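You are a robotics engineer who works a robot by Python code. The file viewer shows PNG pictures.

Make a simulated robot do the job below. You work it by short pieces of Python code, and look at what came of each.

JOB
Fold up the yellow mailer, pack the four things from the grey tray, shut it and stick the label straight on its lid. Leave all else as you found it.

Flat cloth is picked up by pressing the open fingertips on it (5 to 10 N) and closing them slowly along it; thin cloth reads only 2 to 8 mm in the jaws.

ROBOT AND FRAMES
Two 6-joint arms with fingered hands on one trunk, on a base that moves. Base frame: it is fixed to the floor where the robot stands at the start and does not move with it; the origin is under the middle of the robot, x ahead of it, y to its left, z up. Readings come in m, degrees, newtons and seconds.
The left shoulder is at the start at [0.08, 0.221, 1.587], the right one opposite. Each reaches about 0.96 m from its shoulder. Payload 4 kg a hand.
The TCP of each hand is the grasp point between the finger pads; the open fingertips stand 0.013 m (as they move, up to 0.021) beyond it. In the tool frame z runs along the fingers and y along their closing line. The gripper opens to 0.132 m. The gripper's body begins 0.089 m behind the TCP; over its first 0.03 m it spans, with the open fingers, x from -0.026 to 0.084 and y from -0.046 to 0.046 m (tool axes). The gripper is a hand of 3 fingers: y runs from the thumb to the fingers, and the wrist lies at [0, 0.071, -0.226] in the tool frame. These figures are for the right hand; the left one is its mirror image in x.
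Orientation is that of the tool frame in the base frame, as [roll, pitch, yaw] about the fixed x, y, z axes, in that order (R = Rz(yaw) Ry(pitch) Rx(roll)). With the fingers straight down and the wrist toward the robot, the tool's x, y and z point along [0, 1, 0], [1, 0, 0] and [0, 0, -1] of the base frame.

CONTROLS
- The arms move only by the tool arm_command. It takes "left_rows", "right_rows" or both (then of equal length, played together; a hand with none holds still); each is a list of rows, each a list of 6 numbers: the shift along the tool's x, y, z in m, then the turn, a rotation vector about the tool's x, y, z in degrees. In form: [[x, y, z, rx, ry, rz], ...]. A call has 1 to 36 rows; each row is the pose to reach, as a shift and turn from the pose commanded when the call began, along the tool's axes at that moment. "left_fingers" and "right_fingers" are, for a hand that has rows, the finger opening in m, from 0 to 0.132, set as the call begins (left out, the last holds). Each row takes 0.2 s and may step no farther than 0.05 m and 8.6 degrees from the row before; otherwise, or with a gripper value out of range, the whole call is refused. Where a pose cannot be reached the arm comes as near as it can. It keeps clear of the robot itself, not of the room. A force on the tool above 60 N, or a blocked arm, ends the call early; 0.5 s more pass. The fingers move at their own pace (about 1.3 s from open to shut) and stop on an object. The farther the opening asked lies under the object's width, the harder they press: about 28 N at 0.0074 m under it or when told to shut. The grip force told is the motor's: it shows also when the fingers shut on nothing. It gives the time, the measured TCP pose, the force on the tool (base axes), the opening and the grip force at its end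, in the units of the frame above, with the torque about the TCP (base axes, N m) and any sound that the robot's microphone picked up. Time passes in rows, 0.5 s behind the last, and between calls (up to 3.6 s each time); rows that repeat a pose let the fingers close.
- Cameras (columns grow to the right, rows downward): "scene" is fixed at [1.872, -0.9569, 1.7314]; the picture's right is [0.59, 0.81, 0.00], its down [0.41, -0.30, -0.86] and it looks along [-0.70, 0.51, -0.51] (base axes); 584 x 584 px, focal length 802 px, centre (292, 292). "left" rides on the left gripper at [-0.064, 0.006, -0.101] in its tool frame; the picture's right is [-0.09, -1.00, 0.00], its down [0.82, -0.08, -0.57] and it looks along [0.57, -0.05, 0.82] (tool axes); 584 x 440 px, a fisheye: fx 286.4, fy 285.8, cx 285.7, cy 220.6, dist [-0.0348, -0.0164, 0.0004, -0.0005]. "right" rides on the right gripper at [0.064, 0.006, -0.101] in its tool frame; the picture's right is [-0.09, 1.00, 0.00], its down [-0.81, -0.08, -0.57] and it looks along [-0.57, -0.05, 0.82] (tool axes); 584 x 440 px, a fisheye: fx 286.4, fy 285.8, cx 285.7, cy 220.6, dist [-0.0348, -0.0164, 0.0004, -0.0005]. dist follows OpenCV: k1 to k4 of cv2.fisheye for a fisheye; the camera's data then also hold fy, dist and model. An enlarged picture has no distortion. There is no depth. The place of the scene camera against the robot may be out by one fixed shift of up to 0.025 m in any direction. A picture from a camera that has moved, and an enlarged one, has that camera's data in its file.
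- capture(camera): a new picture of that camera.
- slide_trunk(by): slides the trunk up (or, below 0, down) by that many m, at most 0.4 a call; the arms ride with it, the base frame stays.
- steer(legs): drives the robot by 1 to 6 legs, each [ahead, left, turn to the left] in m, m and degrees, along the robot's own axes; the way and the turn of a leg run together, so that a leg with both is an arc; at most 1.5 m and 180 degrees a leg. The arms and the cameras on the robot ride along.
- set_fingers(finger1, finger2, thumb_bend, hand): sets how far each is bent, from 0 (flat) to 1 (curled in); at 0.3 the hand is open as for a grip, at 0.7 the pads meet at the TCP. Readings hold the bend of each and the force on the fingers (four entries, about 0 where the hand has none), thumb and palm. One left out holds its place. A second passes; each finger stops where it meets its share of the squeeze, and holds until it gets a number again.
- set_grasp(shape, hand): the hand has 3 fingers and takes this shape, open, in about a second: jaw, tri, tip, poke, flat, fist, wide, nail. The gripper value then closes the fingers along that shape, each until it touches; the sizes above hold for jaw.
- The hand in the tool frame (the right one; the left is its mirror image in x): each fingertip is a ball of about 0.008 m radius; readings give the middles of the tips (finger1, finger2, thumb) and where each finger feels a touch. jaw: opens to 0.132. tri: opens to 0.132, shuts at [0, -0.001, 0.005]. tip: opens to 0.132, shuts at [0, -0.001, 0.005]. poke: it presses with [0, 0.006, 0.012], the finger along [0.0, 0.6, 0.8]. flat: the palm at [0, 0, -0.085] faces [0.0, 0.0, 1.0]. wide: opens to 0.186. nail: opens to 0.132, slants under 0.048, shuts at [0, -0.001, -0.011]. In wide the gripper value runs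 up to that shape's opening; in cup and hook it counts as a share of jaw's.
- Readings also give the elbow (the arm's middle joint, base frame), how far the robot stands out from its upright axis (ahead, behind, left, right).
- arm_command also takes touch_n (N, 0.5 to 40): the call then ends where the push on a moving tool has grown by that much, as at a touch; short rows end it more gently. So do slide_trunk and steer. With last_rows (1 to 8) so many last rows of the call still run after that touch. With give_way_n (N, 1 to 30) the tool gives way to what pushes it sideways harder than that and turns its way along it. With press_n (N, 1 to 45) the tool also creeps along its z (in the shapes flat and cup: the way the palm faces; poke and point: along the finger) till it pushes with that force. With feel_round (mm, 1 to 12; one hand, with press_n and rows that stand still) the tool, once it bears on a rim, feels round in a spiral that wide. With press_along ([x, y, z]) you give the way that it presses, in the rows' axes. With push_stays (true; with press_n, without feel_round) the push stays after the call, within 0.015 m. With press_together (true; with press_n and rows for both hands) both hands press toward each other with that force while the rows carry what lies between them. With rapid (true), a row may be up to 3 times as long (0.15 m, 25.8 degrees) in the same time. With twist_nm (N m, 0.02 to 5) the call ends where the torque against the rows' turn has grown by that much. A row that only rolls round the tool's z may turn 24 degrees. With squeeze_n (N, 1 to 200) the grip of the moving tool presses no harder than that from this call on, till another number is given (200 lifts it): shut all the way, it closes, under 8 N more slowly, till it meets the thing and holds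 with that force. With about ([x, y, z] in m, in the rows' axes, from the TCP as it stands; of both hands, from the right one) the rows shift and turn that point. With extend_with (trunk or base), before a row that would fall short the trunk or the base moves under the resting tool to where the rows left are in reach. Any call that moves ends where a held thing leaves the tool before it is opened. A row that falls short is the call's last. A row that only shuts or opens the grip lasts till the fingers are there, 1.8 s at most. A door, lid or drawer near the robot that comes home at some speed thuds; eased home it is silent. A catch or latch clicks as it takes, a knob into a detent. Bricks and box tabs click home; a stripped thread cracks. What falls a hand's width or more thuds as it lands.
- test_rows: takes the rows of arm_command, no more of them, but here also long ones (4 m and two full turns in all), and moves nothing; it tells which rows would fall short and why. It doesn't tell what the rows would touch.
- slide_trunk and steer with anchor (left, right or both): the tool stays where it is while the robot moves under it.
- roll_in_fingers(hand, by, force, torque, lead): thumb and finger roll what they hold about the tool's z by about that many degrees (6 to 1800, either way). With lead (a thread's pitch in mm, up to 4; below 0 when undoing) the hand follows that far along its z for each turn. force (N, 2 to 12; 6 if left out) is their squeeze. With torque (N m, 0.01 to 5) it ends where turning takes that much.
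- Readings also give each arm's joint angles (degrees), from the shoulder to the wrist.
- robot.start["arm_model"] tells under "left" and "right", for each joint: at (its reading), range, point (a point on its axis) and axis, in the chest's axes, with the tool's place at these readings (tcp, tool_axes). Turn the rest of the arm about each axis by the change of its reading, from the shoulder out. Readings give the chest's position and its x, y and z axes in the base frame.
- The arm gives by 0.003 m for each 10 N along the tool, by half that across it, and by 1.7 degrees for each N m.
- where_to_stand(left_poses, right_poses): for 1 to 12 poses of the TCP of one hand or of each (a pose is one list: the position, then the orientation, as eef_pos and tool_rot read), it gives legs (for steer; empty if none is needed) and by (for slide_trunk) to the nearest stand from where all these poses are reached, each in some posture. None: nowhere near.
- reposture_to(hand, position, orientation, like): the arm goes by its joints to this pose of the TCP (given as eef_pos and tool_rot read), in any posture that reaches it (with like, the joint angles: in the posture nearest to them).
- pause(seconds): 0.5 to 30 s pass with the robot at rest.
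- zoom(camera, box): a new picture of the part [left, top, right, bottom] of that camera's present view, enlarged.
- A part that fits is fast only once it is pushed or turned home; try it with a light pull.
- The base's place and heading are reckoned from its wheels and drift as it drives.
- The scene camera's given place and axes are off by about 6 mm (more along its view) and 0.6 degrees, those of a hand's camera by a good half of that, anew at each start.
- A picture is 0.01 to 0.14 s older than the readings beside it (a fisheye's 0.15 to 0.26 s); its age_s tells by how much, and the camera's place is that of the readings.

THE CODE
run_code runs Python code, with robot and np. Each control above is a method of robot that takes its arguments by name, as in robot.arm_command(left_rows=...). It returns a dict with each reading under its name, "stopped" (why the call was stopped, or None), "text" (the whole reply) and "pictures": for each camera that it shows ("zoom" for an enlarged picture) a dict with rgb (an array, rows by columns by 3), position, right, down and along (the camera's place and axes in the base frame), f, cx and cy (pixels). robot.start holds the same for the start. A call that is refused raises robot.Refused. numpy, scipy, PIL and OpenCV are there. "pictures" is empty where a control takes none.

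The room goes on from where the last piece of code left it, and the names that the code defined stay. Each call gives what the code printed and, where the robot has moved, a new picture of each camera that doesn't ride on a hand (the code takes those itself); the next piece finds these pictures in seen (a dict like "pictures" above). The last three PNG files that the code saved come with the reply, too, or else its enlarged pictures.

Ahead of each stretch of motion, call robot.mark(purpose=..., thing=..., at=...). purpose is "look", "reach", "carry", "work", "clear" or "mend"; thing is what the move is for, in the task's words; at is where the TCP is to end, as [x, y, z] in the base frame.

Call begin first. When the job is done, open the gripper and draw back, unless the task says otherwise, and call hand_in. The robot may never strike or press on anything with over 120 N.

Request:
begin()

```text
The code runs in /workdir/runs/start0.
clock: 0.0
left_eef_pos: [0.5637, 0.0628, 0.9383]
left_tool_rot: [-179.9, -0.1, 90.0]
left_wrist_force: [-0.2, -0.6, 0.0]
left_ft_torque: [0.02, -0.03, -0.02]
left_gripper_width: 0.1319
left_finger_force: 0.0
left_shape: jaw
left_bend: [0.3, 0.3, 0.3]
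left_finger forces: [0.0, 0.0, 0.1, 0.1, 0.0, 0.0]
left_fingertips: [[-0.012, 0.0747, 0.005], [0.0118, 0.0745, 0.0051], [-0.0007, -0.0745, 0.0043]]
left_joint angles: [-16.0, 39.0, 0.0, 30.9, 10.7, -108.4, 15.8]
left_elbow: [0.3353, 0.1479, 1.3173]
right_eef_pos: [0.4366, -0.3888, 0.8967]
right_tool_rot: [-179.9, 0.0, 90.0]
right_wrist_force: [-0.5, 0.8, -0.1]
right_ft_torque: [0.01, 0.0, 0.03]
right_gripper_width: 0.1318
right_finger_force: 0.1
right_shape: jaw
right_bend: [0.3, 0.3, 0.3]
right_finger forces: [0.0, 0.1, 0.0, 0.0, 0.0, 0.0]
right_fingertips: [[0.0119, 0.0747, 0.005], [-0.012, 0.0742, 0.0048], [0.0007, -0.0743, 0.0037]]
right_joint angles: [21.5, 14.2, 0.0, 63.9, -15.1, -115.2, -23.4]
right_elbow: [0.1999, -0.2663, 1.2323]
trunk travel left (down, up): [-0.839, 0.001]
robot x, y, heading: [0.0029, 0.0021, 0.1]
stands out: [0.696, 0.29, 0.308, 0.44]
chest position: [0.0038, -0.001, 1.5872]
chest axes: [[1.0, 0.0, -0.0029], [0.0, 1.0, 0.0009], [0.0029, -0.0009, 1.0]]
at 0 s; pictures: scene
```

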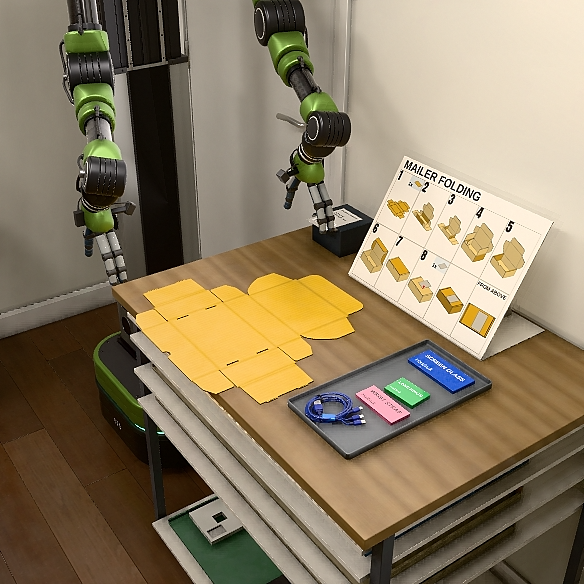

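```python
import numpy as np, cv2
from PIL import Image
print(robot.start.keys())
def save(p,name):
    Image.fromarray(p['rgb']).save(name)
z=robot.zoom(camera='scene',box=[340,145,560,365]); save(z['pictures']['zoom'],'a.png')
print(z['text'])
z=robot.zoom(camera='scene',box=[125,215,375,465]); save(z['pictures']['zoom'],'b.png')
z=robot.zoom(camera='scene',box=[280,290,500,510]); save(z['pictures']['zoom'],'c.png')
print({k:v for k,v in z['pictures']['zoom'].items() if k!='rgb'}, z['pictures']['zoom']['rgb'].shape)
```

```text
dict_keys(['stopped', 'text', 'clock', 'left_eef_pos', 'left_tool_rot', 'left_wrist_force', 'left_ft_torque', 'left_gripper_width', 'left_finger_force', 'left_shape', 'left_bend', 'left_finger forces', 'left_fingertips', 'left_joint angles', 'left_elbow', 'right_eef_pos', 'right_tool_rot', 'right_wrist_force', 'right_ft_torque', 'right_gripper_width', 'right_finger_force', 'right_shape', 'right_bend', 'right_finger forces', 'right_fingertips', 'right_joint angles', 'right_elbow', 'trunk travel left (down, up)', 'robot x, y, heading', 'stands out', 'chest position', 'chest axes', 'pictures', 'arm_model'])
2.65 times; it has an f, cx and cy of its own
{'position': array([ 1.872 , -0.9569,  1.7314]), 'right': array([0.5898, 0.8075, 0.    ]), 'down': array([ 0.4094, -0.299 , -0.8619]), 'along': array([-0.696 ,  0.5084, -0.507 ]), 'f': 2129.6, 'cx': 31.9, 'cy': 5.3, 'age_s': 0.048} (584, 584, 3)
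at 0 s; pictures: a.png, b.png, c.png
```

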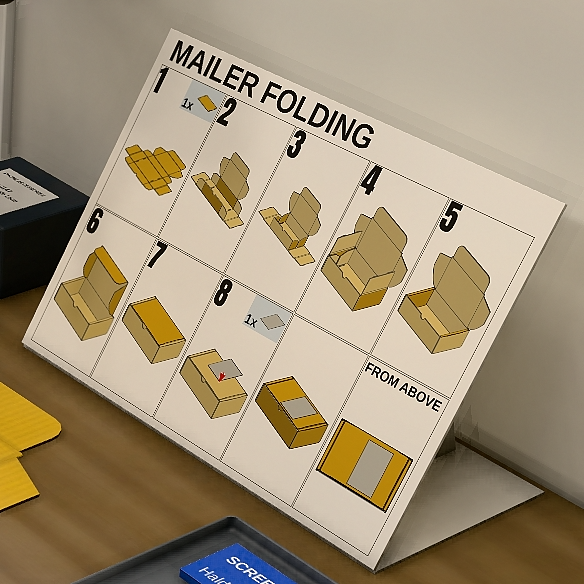

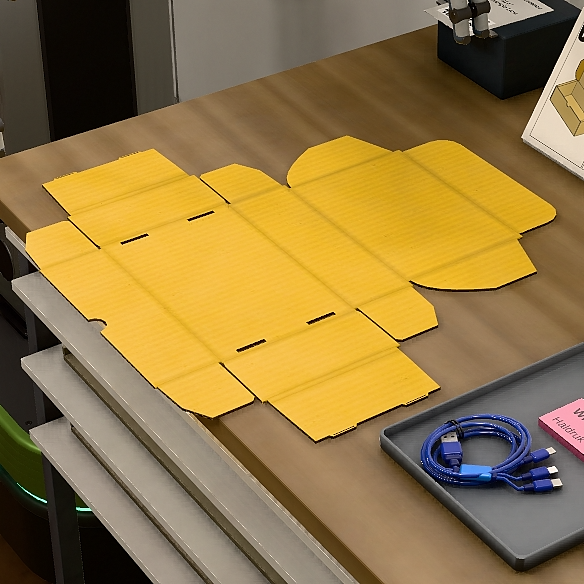

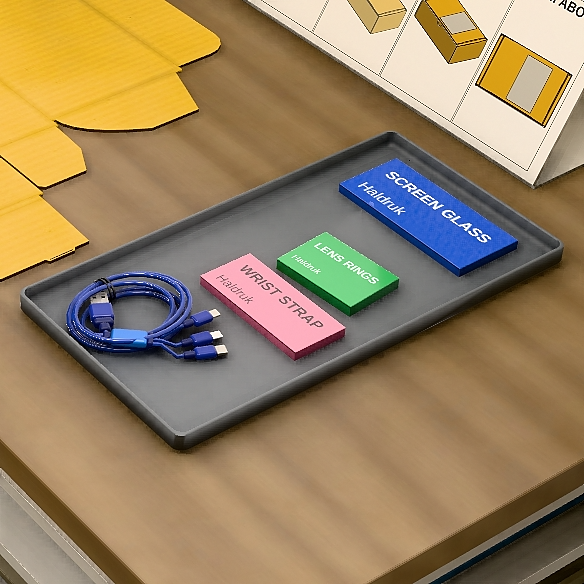

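```python
z=robot.zoom(camera='scene',box=[375,165,475,265]); save(z['pictures']['zoom'],'a.png')
z=robot.zoom(camera='scene',box=[435,185,545,295]); save(z['pictures']['zoom'],'b.png')
z=robot.zoom(camera='scene',box=[350,225,450,325]); save(z['pictures']['zoom'],'c.png')
```

```text
at 0 s; pictures: a.png, b.png, c.png
```

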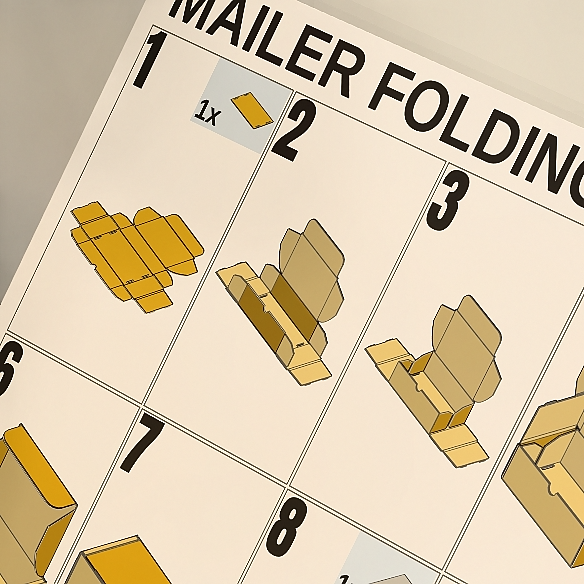

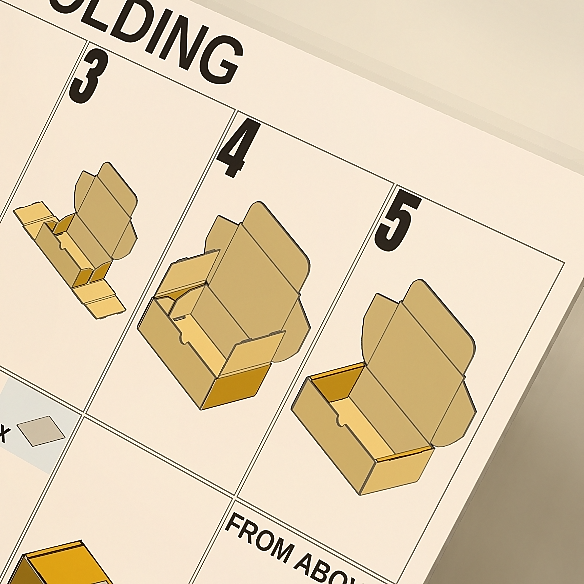

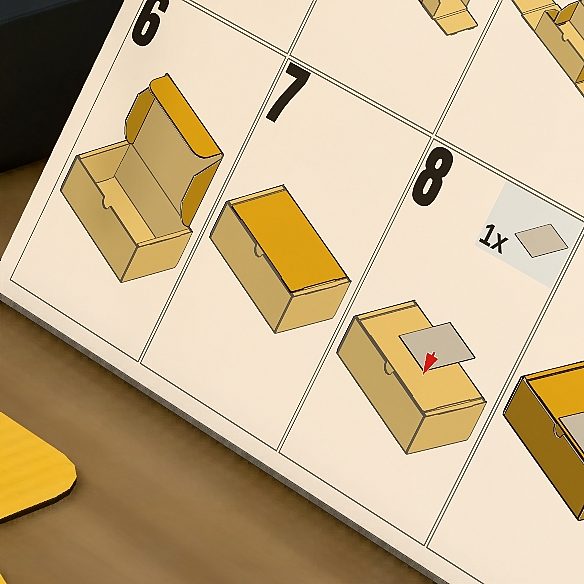

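```python
L=robot.capture(camera='left'); R=robot.capture(camera='right')
save(L['pictures']['left'],'a.png'); save(R['pictures']['right'],'b.png')
z=robot.zoom(camera='scene',box=[415,250,515,350]); save(z['pictures']['zoom'],'c.png')
print({k:v for k,v in L['pictures']['left'].items() if k!='rgb'})
print({k:v for k,v in R['pictures']['right'].items() if k!='rgb'})
print(robot.start['arm_model'])
```

```text
{'position': array([ 0.5706, -0.002 ,  1.0401]), 'right': array([-9.957e-01, -9.270e-02,  7.000e-04]), 'down': array([-0.0752,  0.8134,  0.5769]), 'along': array([-0.054 ,  0.5744, -0.8168]), 'f': 286.4, 'cx': 285.7, 'cy': 220.6, 'fy': 285.8, 'dist': array([-0.0348, -0.0164,  0.0004, -0.0005]), 'model': 'fisheye', 'age_s': 0.164}
{'position': array([ 0.4419, -0.3246,  0.998 ]), 'right': array([ 0.9957, -0.0929, -0.0015]), 'down': array([-0.0752, -0.8153,  0.5742]), 'along': array([-0.0546, -0.5715, -0.8187]), 'f': 286.4, 'cx': 285.7, 'cy': 220.6, 'fy': 285.8, 'dist': array([-0.0348, -0.0164,  0.0004, -0.0005]), 'model': 'fisheye', 'age_s': 0.202}
{'left': {'at': [-15.98, 39.0, 0.0, 30.87, 10.72, -108.37, 15.81], 'range': [[-107.0, 107.0], [-66.0, 124.0], [0.0, 0.0], [2.0, 147.0], [-164.0, 164.0], [-115.0, 115.0], [-172.0, 172.0]], 'point': [[0.0752, 0.2223, 0.1038], [0.0755, 0.2222, 0.0002], [0.1438, 0.2026, -0.0871], [0.3314, 0.1489, -0.2666], [0.4179, 0.1241, -0.3396], [0.628, 0.0639, -0.419], [0.5833, 0.0639, -0.4728]], 'axis': [[-0.0029, 0.0009, 1.0], [-0.2754, -0.9613, 0.0], [0.0, 0.0, 0.0], [-0.2754, -0.9613, 0.0], [-0.9036, 0.2589, 0.3413], [-0.2096, -0.962, 0.1748], [0.6393, 0.0004, 0.7689]], 'slides': [False, False, False, False, False, False, False], 'tcp': [0.5583, 0.0637, -0.6449], 'tool_axes': [[0.0001, 1.0, -0.0007], [1.0, -0.0001, 0.0045], [0.0045, -0.0007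, -1.0]]}, 'right': {'at': [21.53, 14.21, 0.0, 63.93, -15.07, -115.22, -23.37], 'range': [[-107.0, 107.0], [-66.0, 124.0], [0.0, 0.0], [2.0, 147.0], [-164.0, 164.0], [-115.0, 115.0], [-172.0, 172.0]], 'point': [[0.0752, -0.2194, 0.1042], [0.0755, -0.2195, 0.0005], [0.1015, -0.2297, -0.1084], [0.1963, -0.267, -0.3533], [0.2888, -0.3035, -0.4126], [0.5007, -0.3871, -0.4598], [0.456, -0.3871, -0.5136]], 'axis': [[0.0029, -0.0009, -1.0], [-0.3669, -0.9303, -0.0003], [0.0, 0.0, 0.0], [-0.3669, -0.9303, -0.0003], [0.911, -0.3593, -0.2027], [-0.3053, -0.9177, 0.2544], [-0.6392, -0.0005, -0.769]], 'slides': [False, False, False, False, False, False, False], 'tcp': [0.4311, -0.3873, -0.6857], 'tool_axes': [[0.0002, 1.0, -0.0009], [1.0, -0.0002, 0.0047], [0.0047, -0.0009, -1.0]]}}
at 0 s; pictures: a.png, b.png, c.png
```

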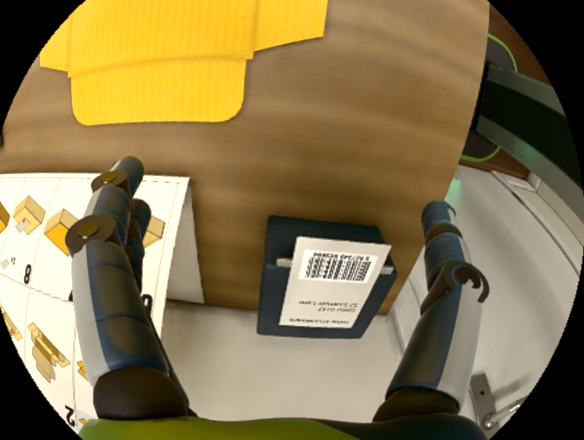

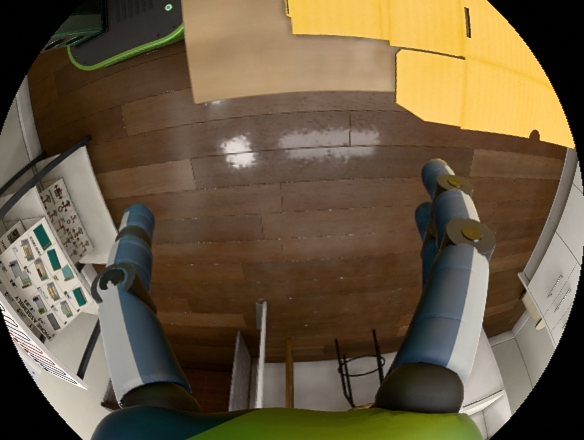

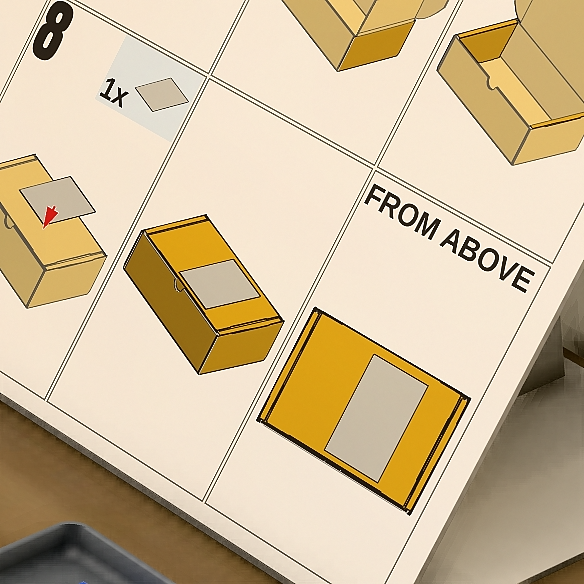

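```python
from scipy.spatial.transform import Rotation as Rot
def ray(p,u,v):
    x=(u-p['cx'])/p['f']; y=(v-p['cy'])/p.get('fy',p['f'])
    if p.get('model')=='fisheye':
        td=np.hypot(x,y); k=p['dist']; t=td
        for _ in range(20):
            t=td/(1+k[0]*t**2+k[1]*t**4+k[2]*t**6+k[3]*t**8)
        d=np.array([np.sin(t)*x/max(td,1e-9),np.sin(t)*y/max(td,1e-9),np.cos(t)])
    else: d=np.array([x,y,1.0])
    w=d[0]*np.array(p['right'])+d[1]*np.array(p['down'])+d[2]*np.array(p['along'])
    return np.array(p['position']),w/np.linalg.norm(w)
def proj(p,P):
    P=np.asarray(P,float); d=P-np.array(p['position'])
    x=d@np.array(p['right']); y=d@np.array(p['down']); z=d@np.array(p['along'])
    if p.get('model')=='fisheye':
        r=np.hypot(x,y); t=np.arctan2(r,z); k=p['dist']
        td=t*(1+k[0]*t**2+k[1]*t**4+k[2]*t**6+k[3]*t**8)
        return np.stack([p['cx']+p['f']*td*x/np.maximum(r,1e-9),p['cy']+p['fy']*td*y/np.maximum(r,1e-9)],-1)
    return np.stack([p['cx']+p['f']*x/z,p['cy']+p['f']*y/z],-1)
def onz(p,u,v,z):
    o,d=ray(p,u,v); return o+d*(z-o[2])/d[2]
def tri(*obs):
    A=np.zeros((3,3));b=np.zeros(3);rs=[]
    for p,u,v in obs:
        o,d=ray(p,u,v); M=np.eye(3)-np.outer(d,d); A+=M;b+=M@o; rs.append((o,M))
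    X=np.linalg.solve(A,b)
    return X,[np.linalg.norm(M@(X-o)) for o,M in rs]
def ortho(p,z,x0,x1,y0,y1,s=1500,grid=0.05,name=None):
    # picture: right = +x, up = +y
    xs=np.arange(x0,x1,1/s); ys=np.arange(y1,y0,-1/s)
    X,Y=np.meshgrid(xs,ys); P=np.stack([X,Y,np.full_like(X,z)],-1)
    uv=proj(p,P).astype(np.float32)
    im=cv2.remap(p['rgb'],uv[...,0],uv[...,1],cv2.INTER_CUBIC)
    im=np.ascontiguousarray(im)
    if grid:
        for gx in np.arange(np.ceil(x0/grid)*grid,x1,grid):
            c=int(round((gx-x0)*s)); im[::4,min(c,im.shape[1]-1)]=(255,0,0); cv2.putText(im,'%.2f'%gx,(c+2,12),0,0.4,(255,255,255),1)
        for gy in np.arange(np.ceil(y0/grid)*grid,y1,grid):
            r=int(round((y1-gy)*s)); im[min(r,im.shape[0]-1),::4]=(255,0,0); cv2.putText(im,'%.2f'%gy,(2,r-2),0,0.4,(255,255,255),1)
    if name: Image.fromarray(im).save(name)
    return im
np.set_printoptions(precision=4,suppress=True,linewidth=160)
L0=L['pictures']['left']; R0=R['pictures']['right']
S1=robot.zoom(camera='scene',box=[125,255,245,375])['pictures']['zoom']; save(S1,'a.png')
S2=robot.zoom(camera='scene',box=[245,245,365,365])['pictures']['zoom']; save(S2,'b.png')
S3=robot.zoom(camera='scene',box=[190,305,320,435])['pictures']['zoom']; save(S3,'c.png')
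```

```text
at 0 s; pictures: a.png, b.png, c.png
```

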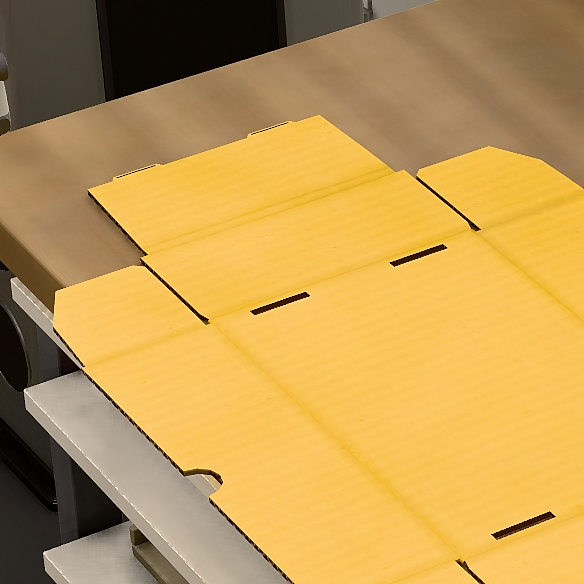

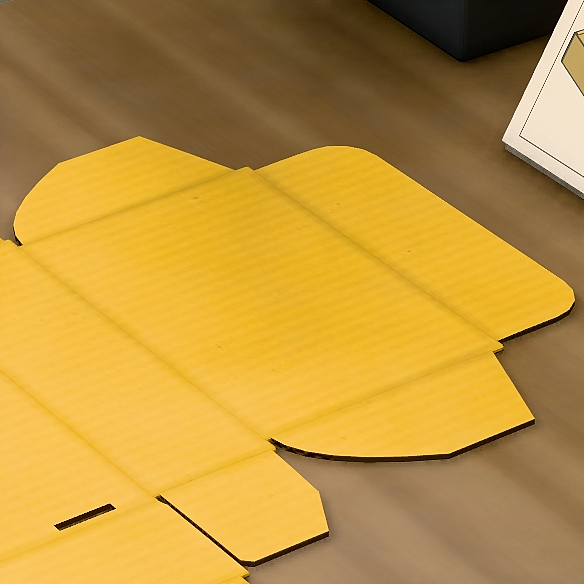

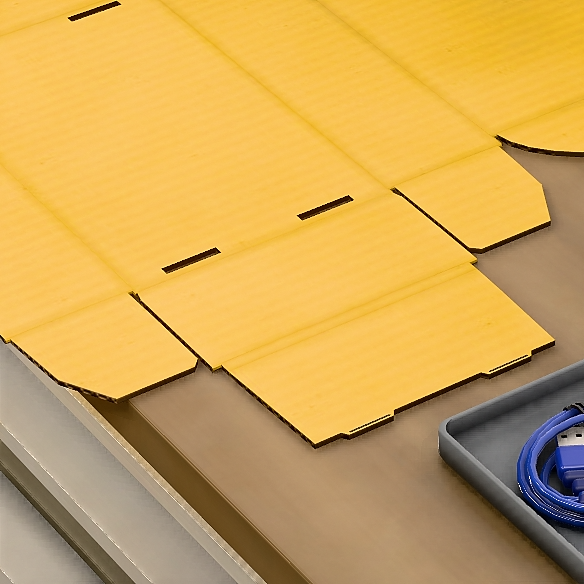

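```python
ZL=robot.zoom(camera='left',box=[20,0,340,160])['pictures']['zoom']; save(ZL,'a.png')
ZR=robot.zoom(camera='right',box=[270,0,580,170])['pictures']['zoom']; save(ZR,'b.png')
ZD=robot.zoom(camera='left',box=[245,195,410,360])['pictures']['zoom']; save(ZD,'c.png')
print({k:v for k,v in ZL.items() if k!='rgb'})
```

```text
{'position': array([ 0.5706, -0.002 ,  1.0401]), 'right': array([-0.9957, -0.0927,  0.0007]), 'down': array([-0.0752,  0.8134,  0.5769]), 'along': array([-0.054 ,  0.5744, -0.8168]), 'f': 243.3, 'cx': 521.6, 'cy': 521.6, 'age_s': 0.164}
at 0 s; pictures: a.png, b.png, c.png
```

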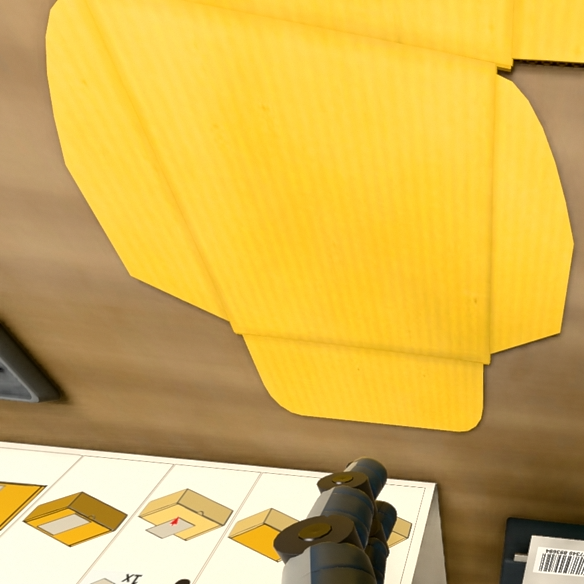

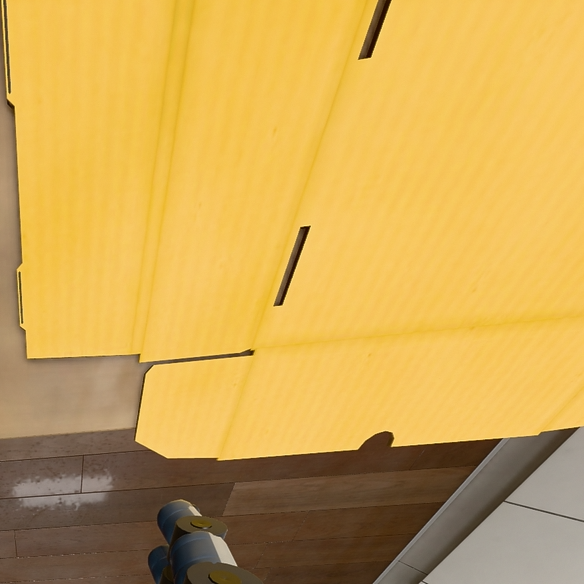

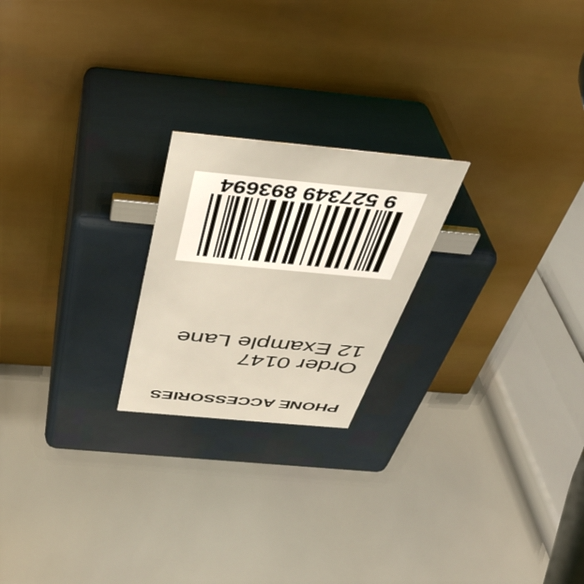

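```python
# matches: scene zoom vs hand zoom
M=[((S1,88,190),(ZR,27,358)),   # near inner wall corner (front side)
   ((S1,141,259),(ZR,140,362)),
   ((S1,208,322),(ZR,253,351)),
   ((S1,55,291),(ZR,135,441)),
   ((S1,251,311),(ZR,274,305)),
   ((S1,309,294),(ZR,310,226)),
   ((S2,139,136),(ZL,560,333)),
   ((S2,534,420),(ZL,131,276)),
   ((S2,247,167),(ZL,490,364)),
   ((S2,503,347),(ZL,235,333)),
   ((S2,59,162),(ZL,574,243)),
   ((S2,452,454),(ZL,66,165)),
]
for m in M: print(*tri(*m))
```

```text
[ 0.4454 -0.3189  0.8278] [np.float64(0.003271412109884425), np.float64(0.003271412109884328)]
[ 0.505  -0.3249  0.8228] [np.float64(0.0022923713117674717), np.float64(0.002292371311767652)]
[ 0.5645 -0.3249  0.8202] [np.float64(0.0014324471339138168), np.float64(0.0014324471339139302)]
[ 0.5078 -0.3658  0.8223] [np.float64(0.004568712473594212), np.float64(0.004568712473594113)]
[ 0.5678 -0.3067  0.8204] [np.float64(0.0003784198392677032), np.float64(0.0003784198392678241)]
[ 0.572  -0.2813  0.8211] [np.float64(0.0008179958243758912), np.float64(0.0008179958243759991)]
[ 0.5377 -0.0224  0.8232] [np.float64(0.010512834557372803), np.float64(0.010512834557372723)]
[ 0.8233 -0.0225  0.8172] [np.float64(0.00609751956473854), np.float64(0.006097519564738547)]
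[0.5884 0.0018 0.8239] [np.float64(0.008431960014049398), np.float64(0.008431960014049377)]
[0.7722 0.0023 0.8188] [np.float64(0.005850936218964444), np.float64(0.005850936218964396)]
[ 0.5359 -0.0668  0.8208] [np.float64(0.011261202877088414), np.float64(0.011261202877088356)]
[ 0.8234 -0.0667  0.8166] [np.float64(0.006543028384093914), np.float64(0.006543028384093904)]
at 0 s; pictures: none, as the robot has not moved
```

```python
SW=robot.zoom(camera='scene',box=[125,215,375,465])['pictures']['zoom']
ortho(SW,0.82,0.35,1.0,-0.47,0.12,s=1500,name='a.png')
ortho(L0,0.82,0.35,1.0,-0.25,0.35,s=1500,name='b.png')
ortho(R0,0.82,0.35,1.0,-0.47,-0.1,s=1500,name='c.png');
```

```text
at 0 s; pictures: a.png, b.png, c.png
```

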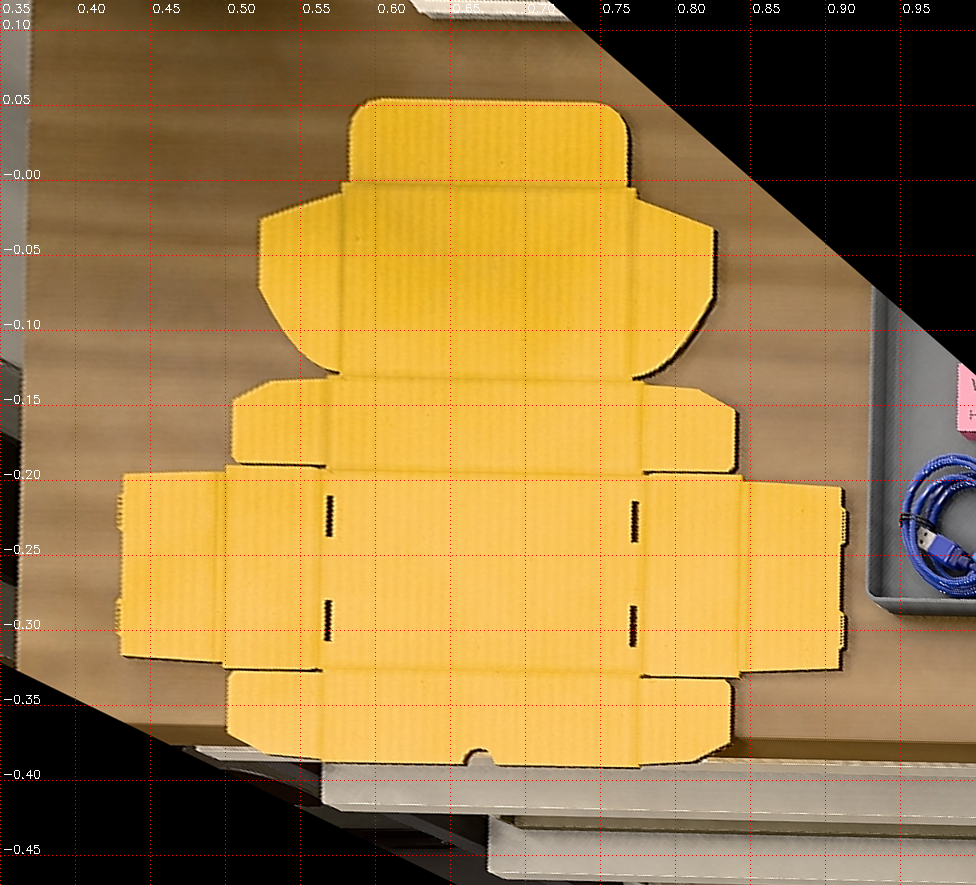

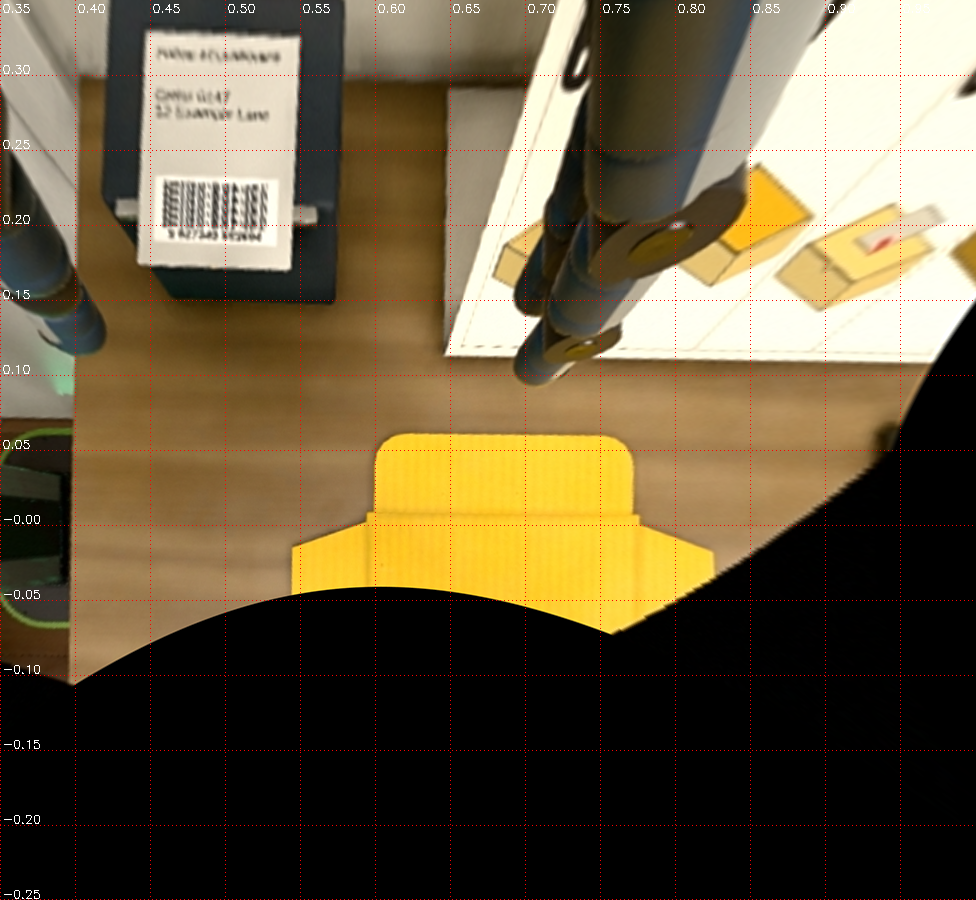

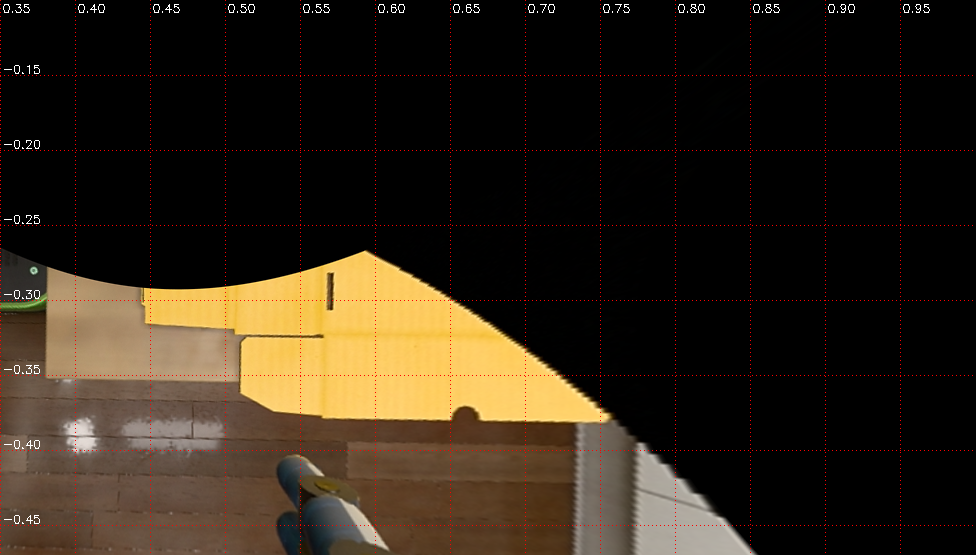

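```python
from scipy.optimize import least_squares
def adj(p,t,r):
    q=dict(p); Rm=Rot.from_rotvec(r).as_matrix()
    q['position']=np.array(p['position'])+t
    for k in('right','down','along'): q[k]=Rm@np.array(p[k])
    return q
M2=M+[((S1,83,367),(ZR,218,460)),((S1,461,560),(ZR,584,311)) ][:1]+[((S1,391,265),(ZR,359,59)),((S2,18,245),(ZL,497,68)),((S1,184,471),(ZR,359,450)),((S1,222,484),(ZR,393,435))]
def res(x):
    z=x[0]; out=[]
    for a,b in M2:
        A=onz(adj(a[0],x[1:4],x[4:7]),a[1],a[2],z)
        o=7 if b[0] is ZR else 13
        B=onz(adj(b[0],x[o:o+3],x[o+3:o+6]),b[1],b[2],z)
        out+=list((A-B)[:2]/0.001)
    out+=list(x[1:4]/0.015)+list(x[4:7]/np.radians(0.4))
    for o in(7,13): out+=list(x[o:o+3]/0.002)+list(x[o+3:o+6]/np.radians(0.25))
    return np.array(out)
x0=np.zeros(19);x0[0]=0.8
s=least_squares(res,x0,loss='soft_l1'); print(s.x[0],s.x[1:4],np.degrees(s.x[4:7]),s.x[7:10],np.degrees(s.x[10:13]),s.x[13:16],np.degrees(s.x[16:19]))
print(res(s.x)[:2*len(M2)].reshape(-1,2))
cov=np.linalg.inv(s.jac.T@s.jac); print(np.sqrt(np.diag(cov))[:4])
SC_t,SC_r=s.x[1:4].copy(),s.x[4:7].copy()
def sc(p): return adj(p,SC_t,SC_r)
ZT=s.x[0]
ortho(sc(SW),ZT,0.38,0.98,-0.42,0.10,s=1800,name='a.png')
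SF=robot.capture(camera='scene')['pictures']['scene']
ortho(sc(SF),ZT,0.3,1.4,-0.5,0.4,s=1000,name='b.png');
```

```text
0.8000152391266165 [ 0.0306 -0.0071 -0.0023] [ 0.2384 -0.3269  0.0602] [0.0012 0.001  0.0007] [0.1667 0.0395 0.0565] [-0.0016 -0.0009 -0.0007] [-0.0626  0.1803 -0.2021]
[[-0.2536 -0.0169]
 [ 1.2999 -0.4467]
 [ 0.3552 -0.2945]
 [-0.585  -0.3206]
 [ 0.0929  0.2052]
 [-1.9829  0.7394]
 [-0.2194 -0.0482]
 [-0.3772 -0.533 ]
 [ 0.8386 -0.4134]
 [ 0.0522 -0.6859]
 [-0.7481  1.6218]
 [ 0.2756  1.0738]
 [ 0.7257 -0.1494]
 [ 1.5559  0.3232]
 [-0.1081 -0.3309]
 [-0.6938  0.038 ]
 [-0.1843  0.2526]]
[0.0028 0.0151 0.009  0.0087]
at 0 s; pictures: a.png, b.png
```

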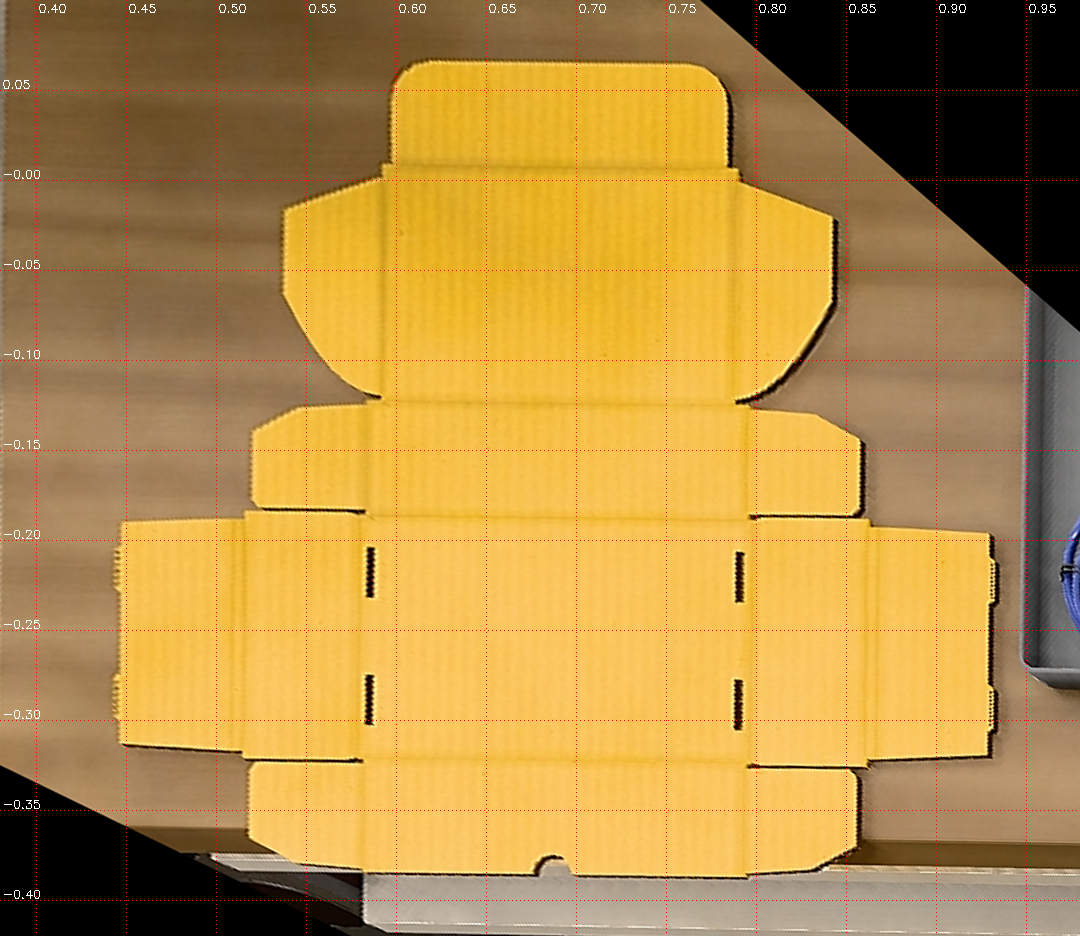

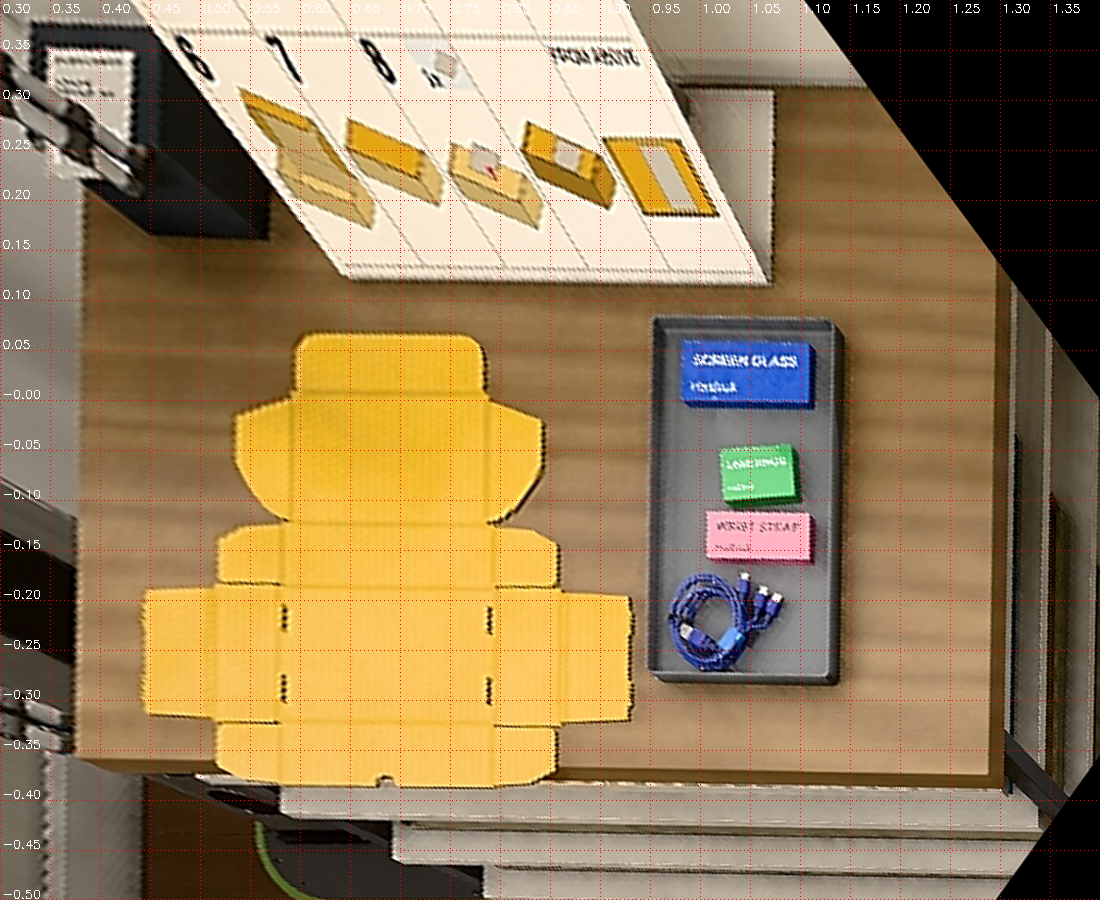

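```python
ortho(R0,0.0,-1.0,2.0,-2.5,0.2,s=330,grid=0.25,name='a.png')
ortho(sc(SF),0.0,-0.8,1.6,-1.2,0.8,s=400,grid=0.2,name='b.png')
z=robot.zoom(camera='scene',box=[60,280,360,580])['pictures']['zoom']; save(z,'c.png')
```

```text
at 0 s; pictures: a.png, b.png, c.png
```

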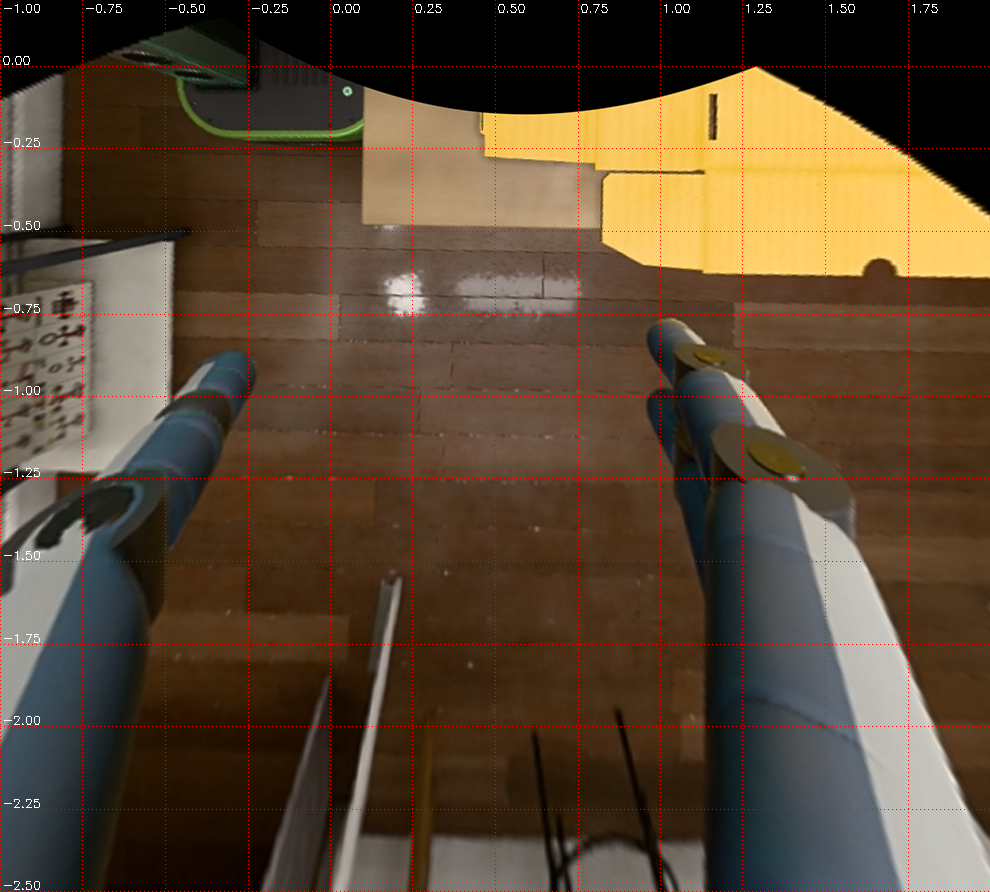

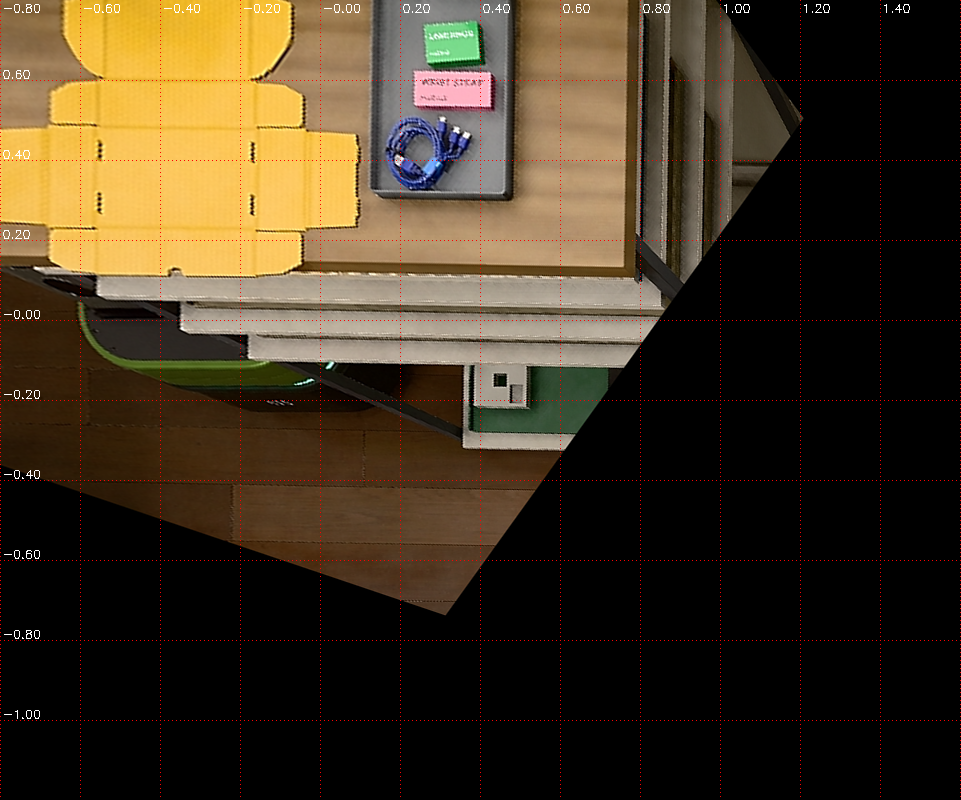

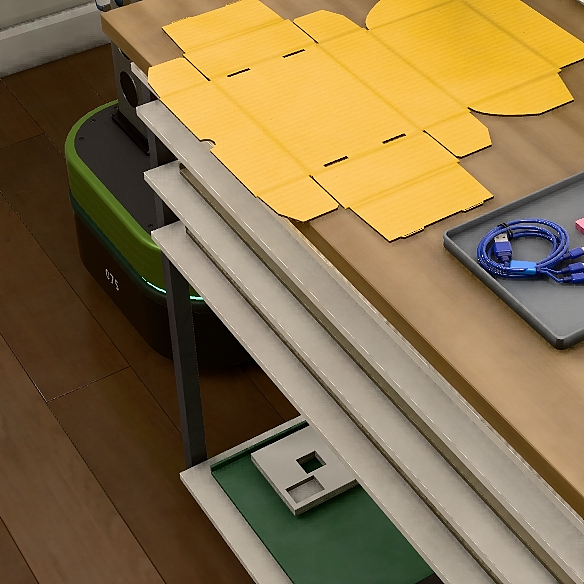

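```python
z=robot.zoom(camera='scene',box=[50,170,170,290])['pictures']['zoom']; save(z,'a.png')
SD=robot.zoom(camera='scene',box=[265,140,385,260])['pictures']['zoom']; save(SD,'b.png')
z=robot.zoom(camera='right',box=[380,140,520,280])['pictures']['zoom']; save(z,'c.png')
```

```text
at 0 s; pictures: a.png, b.png, c.png
```

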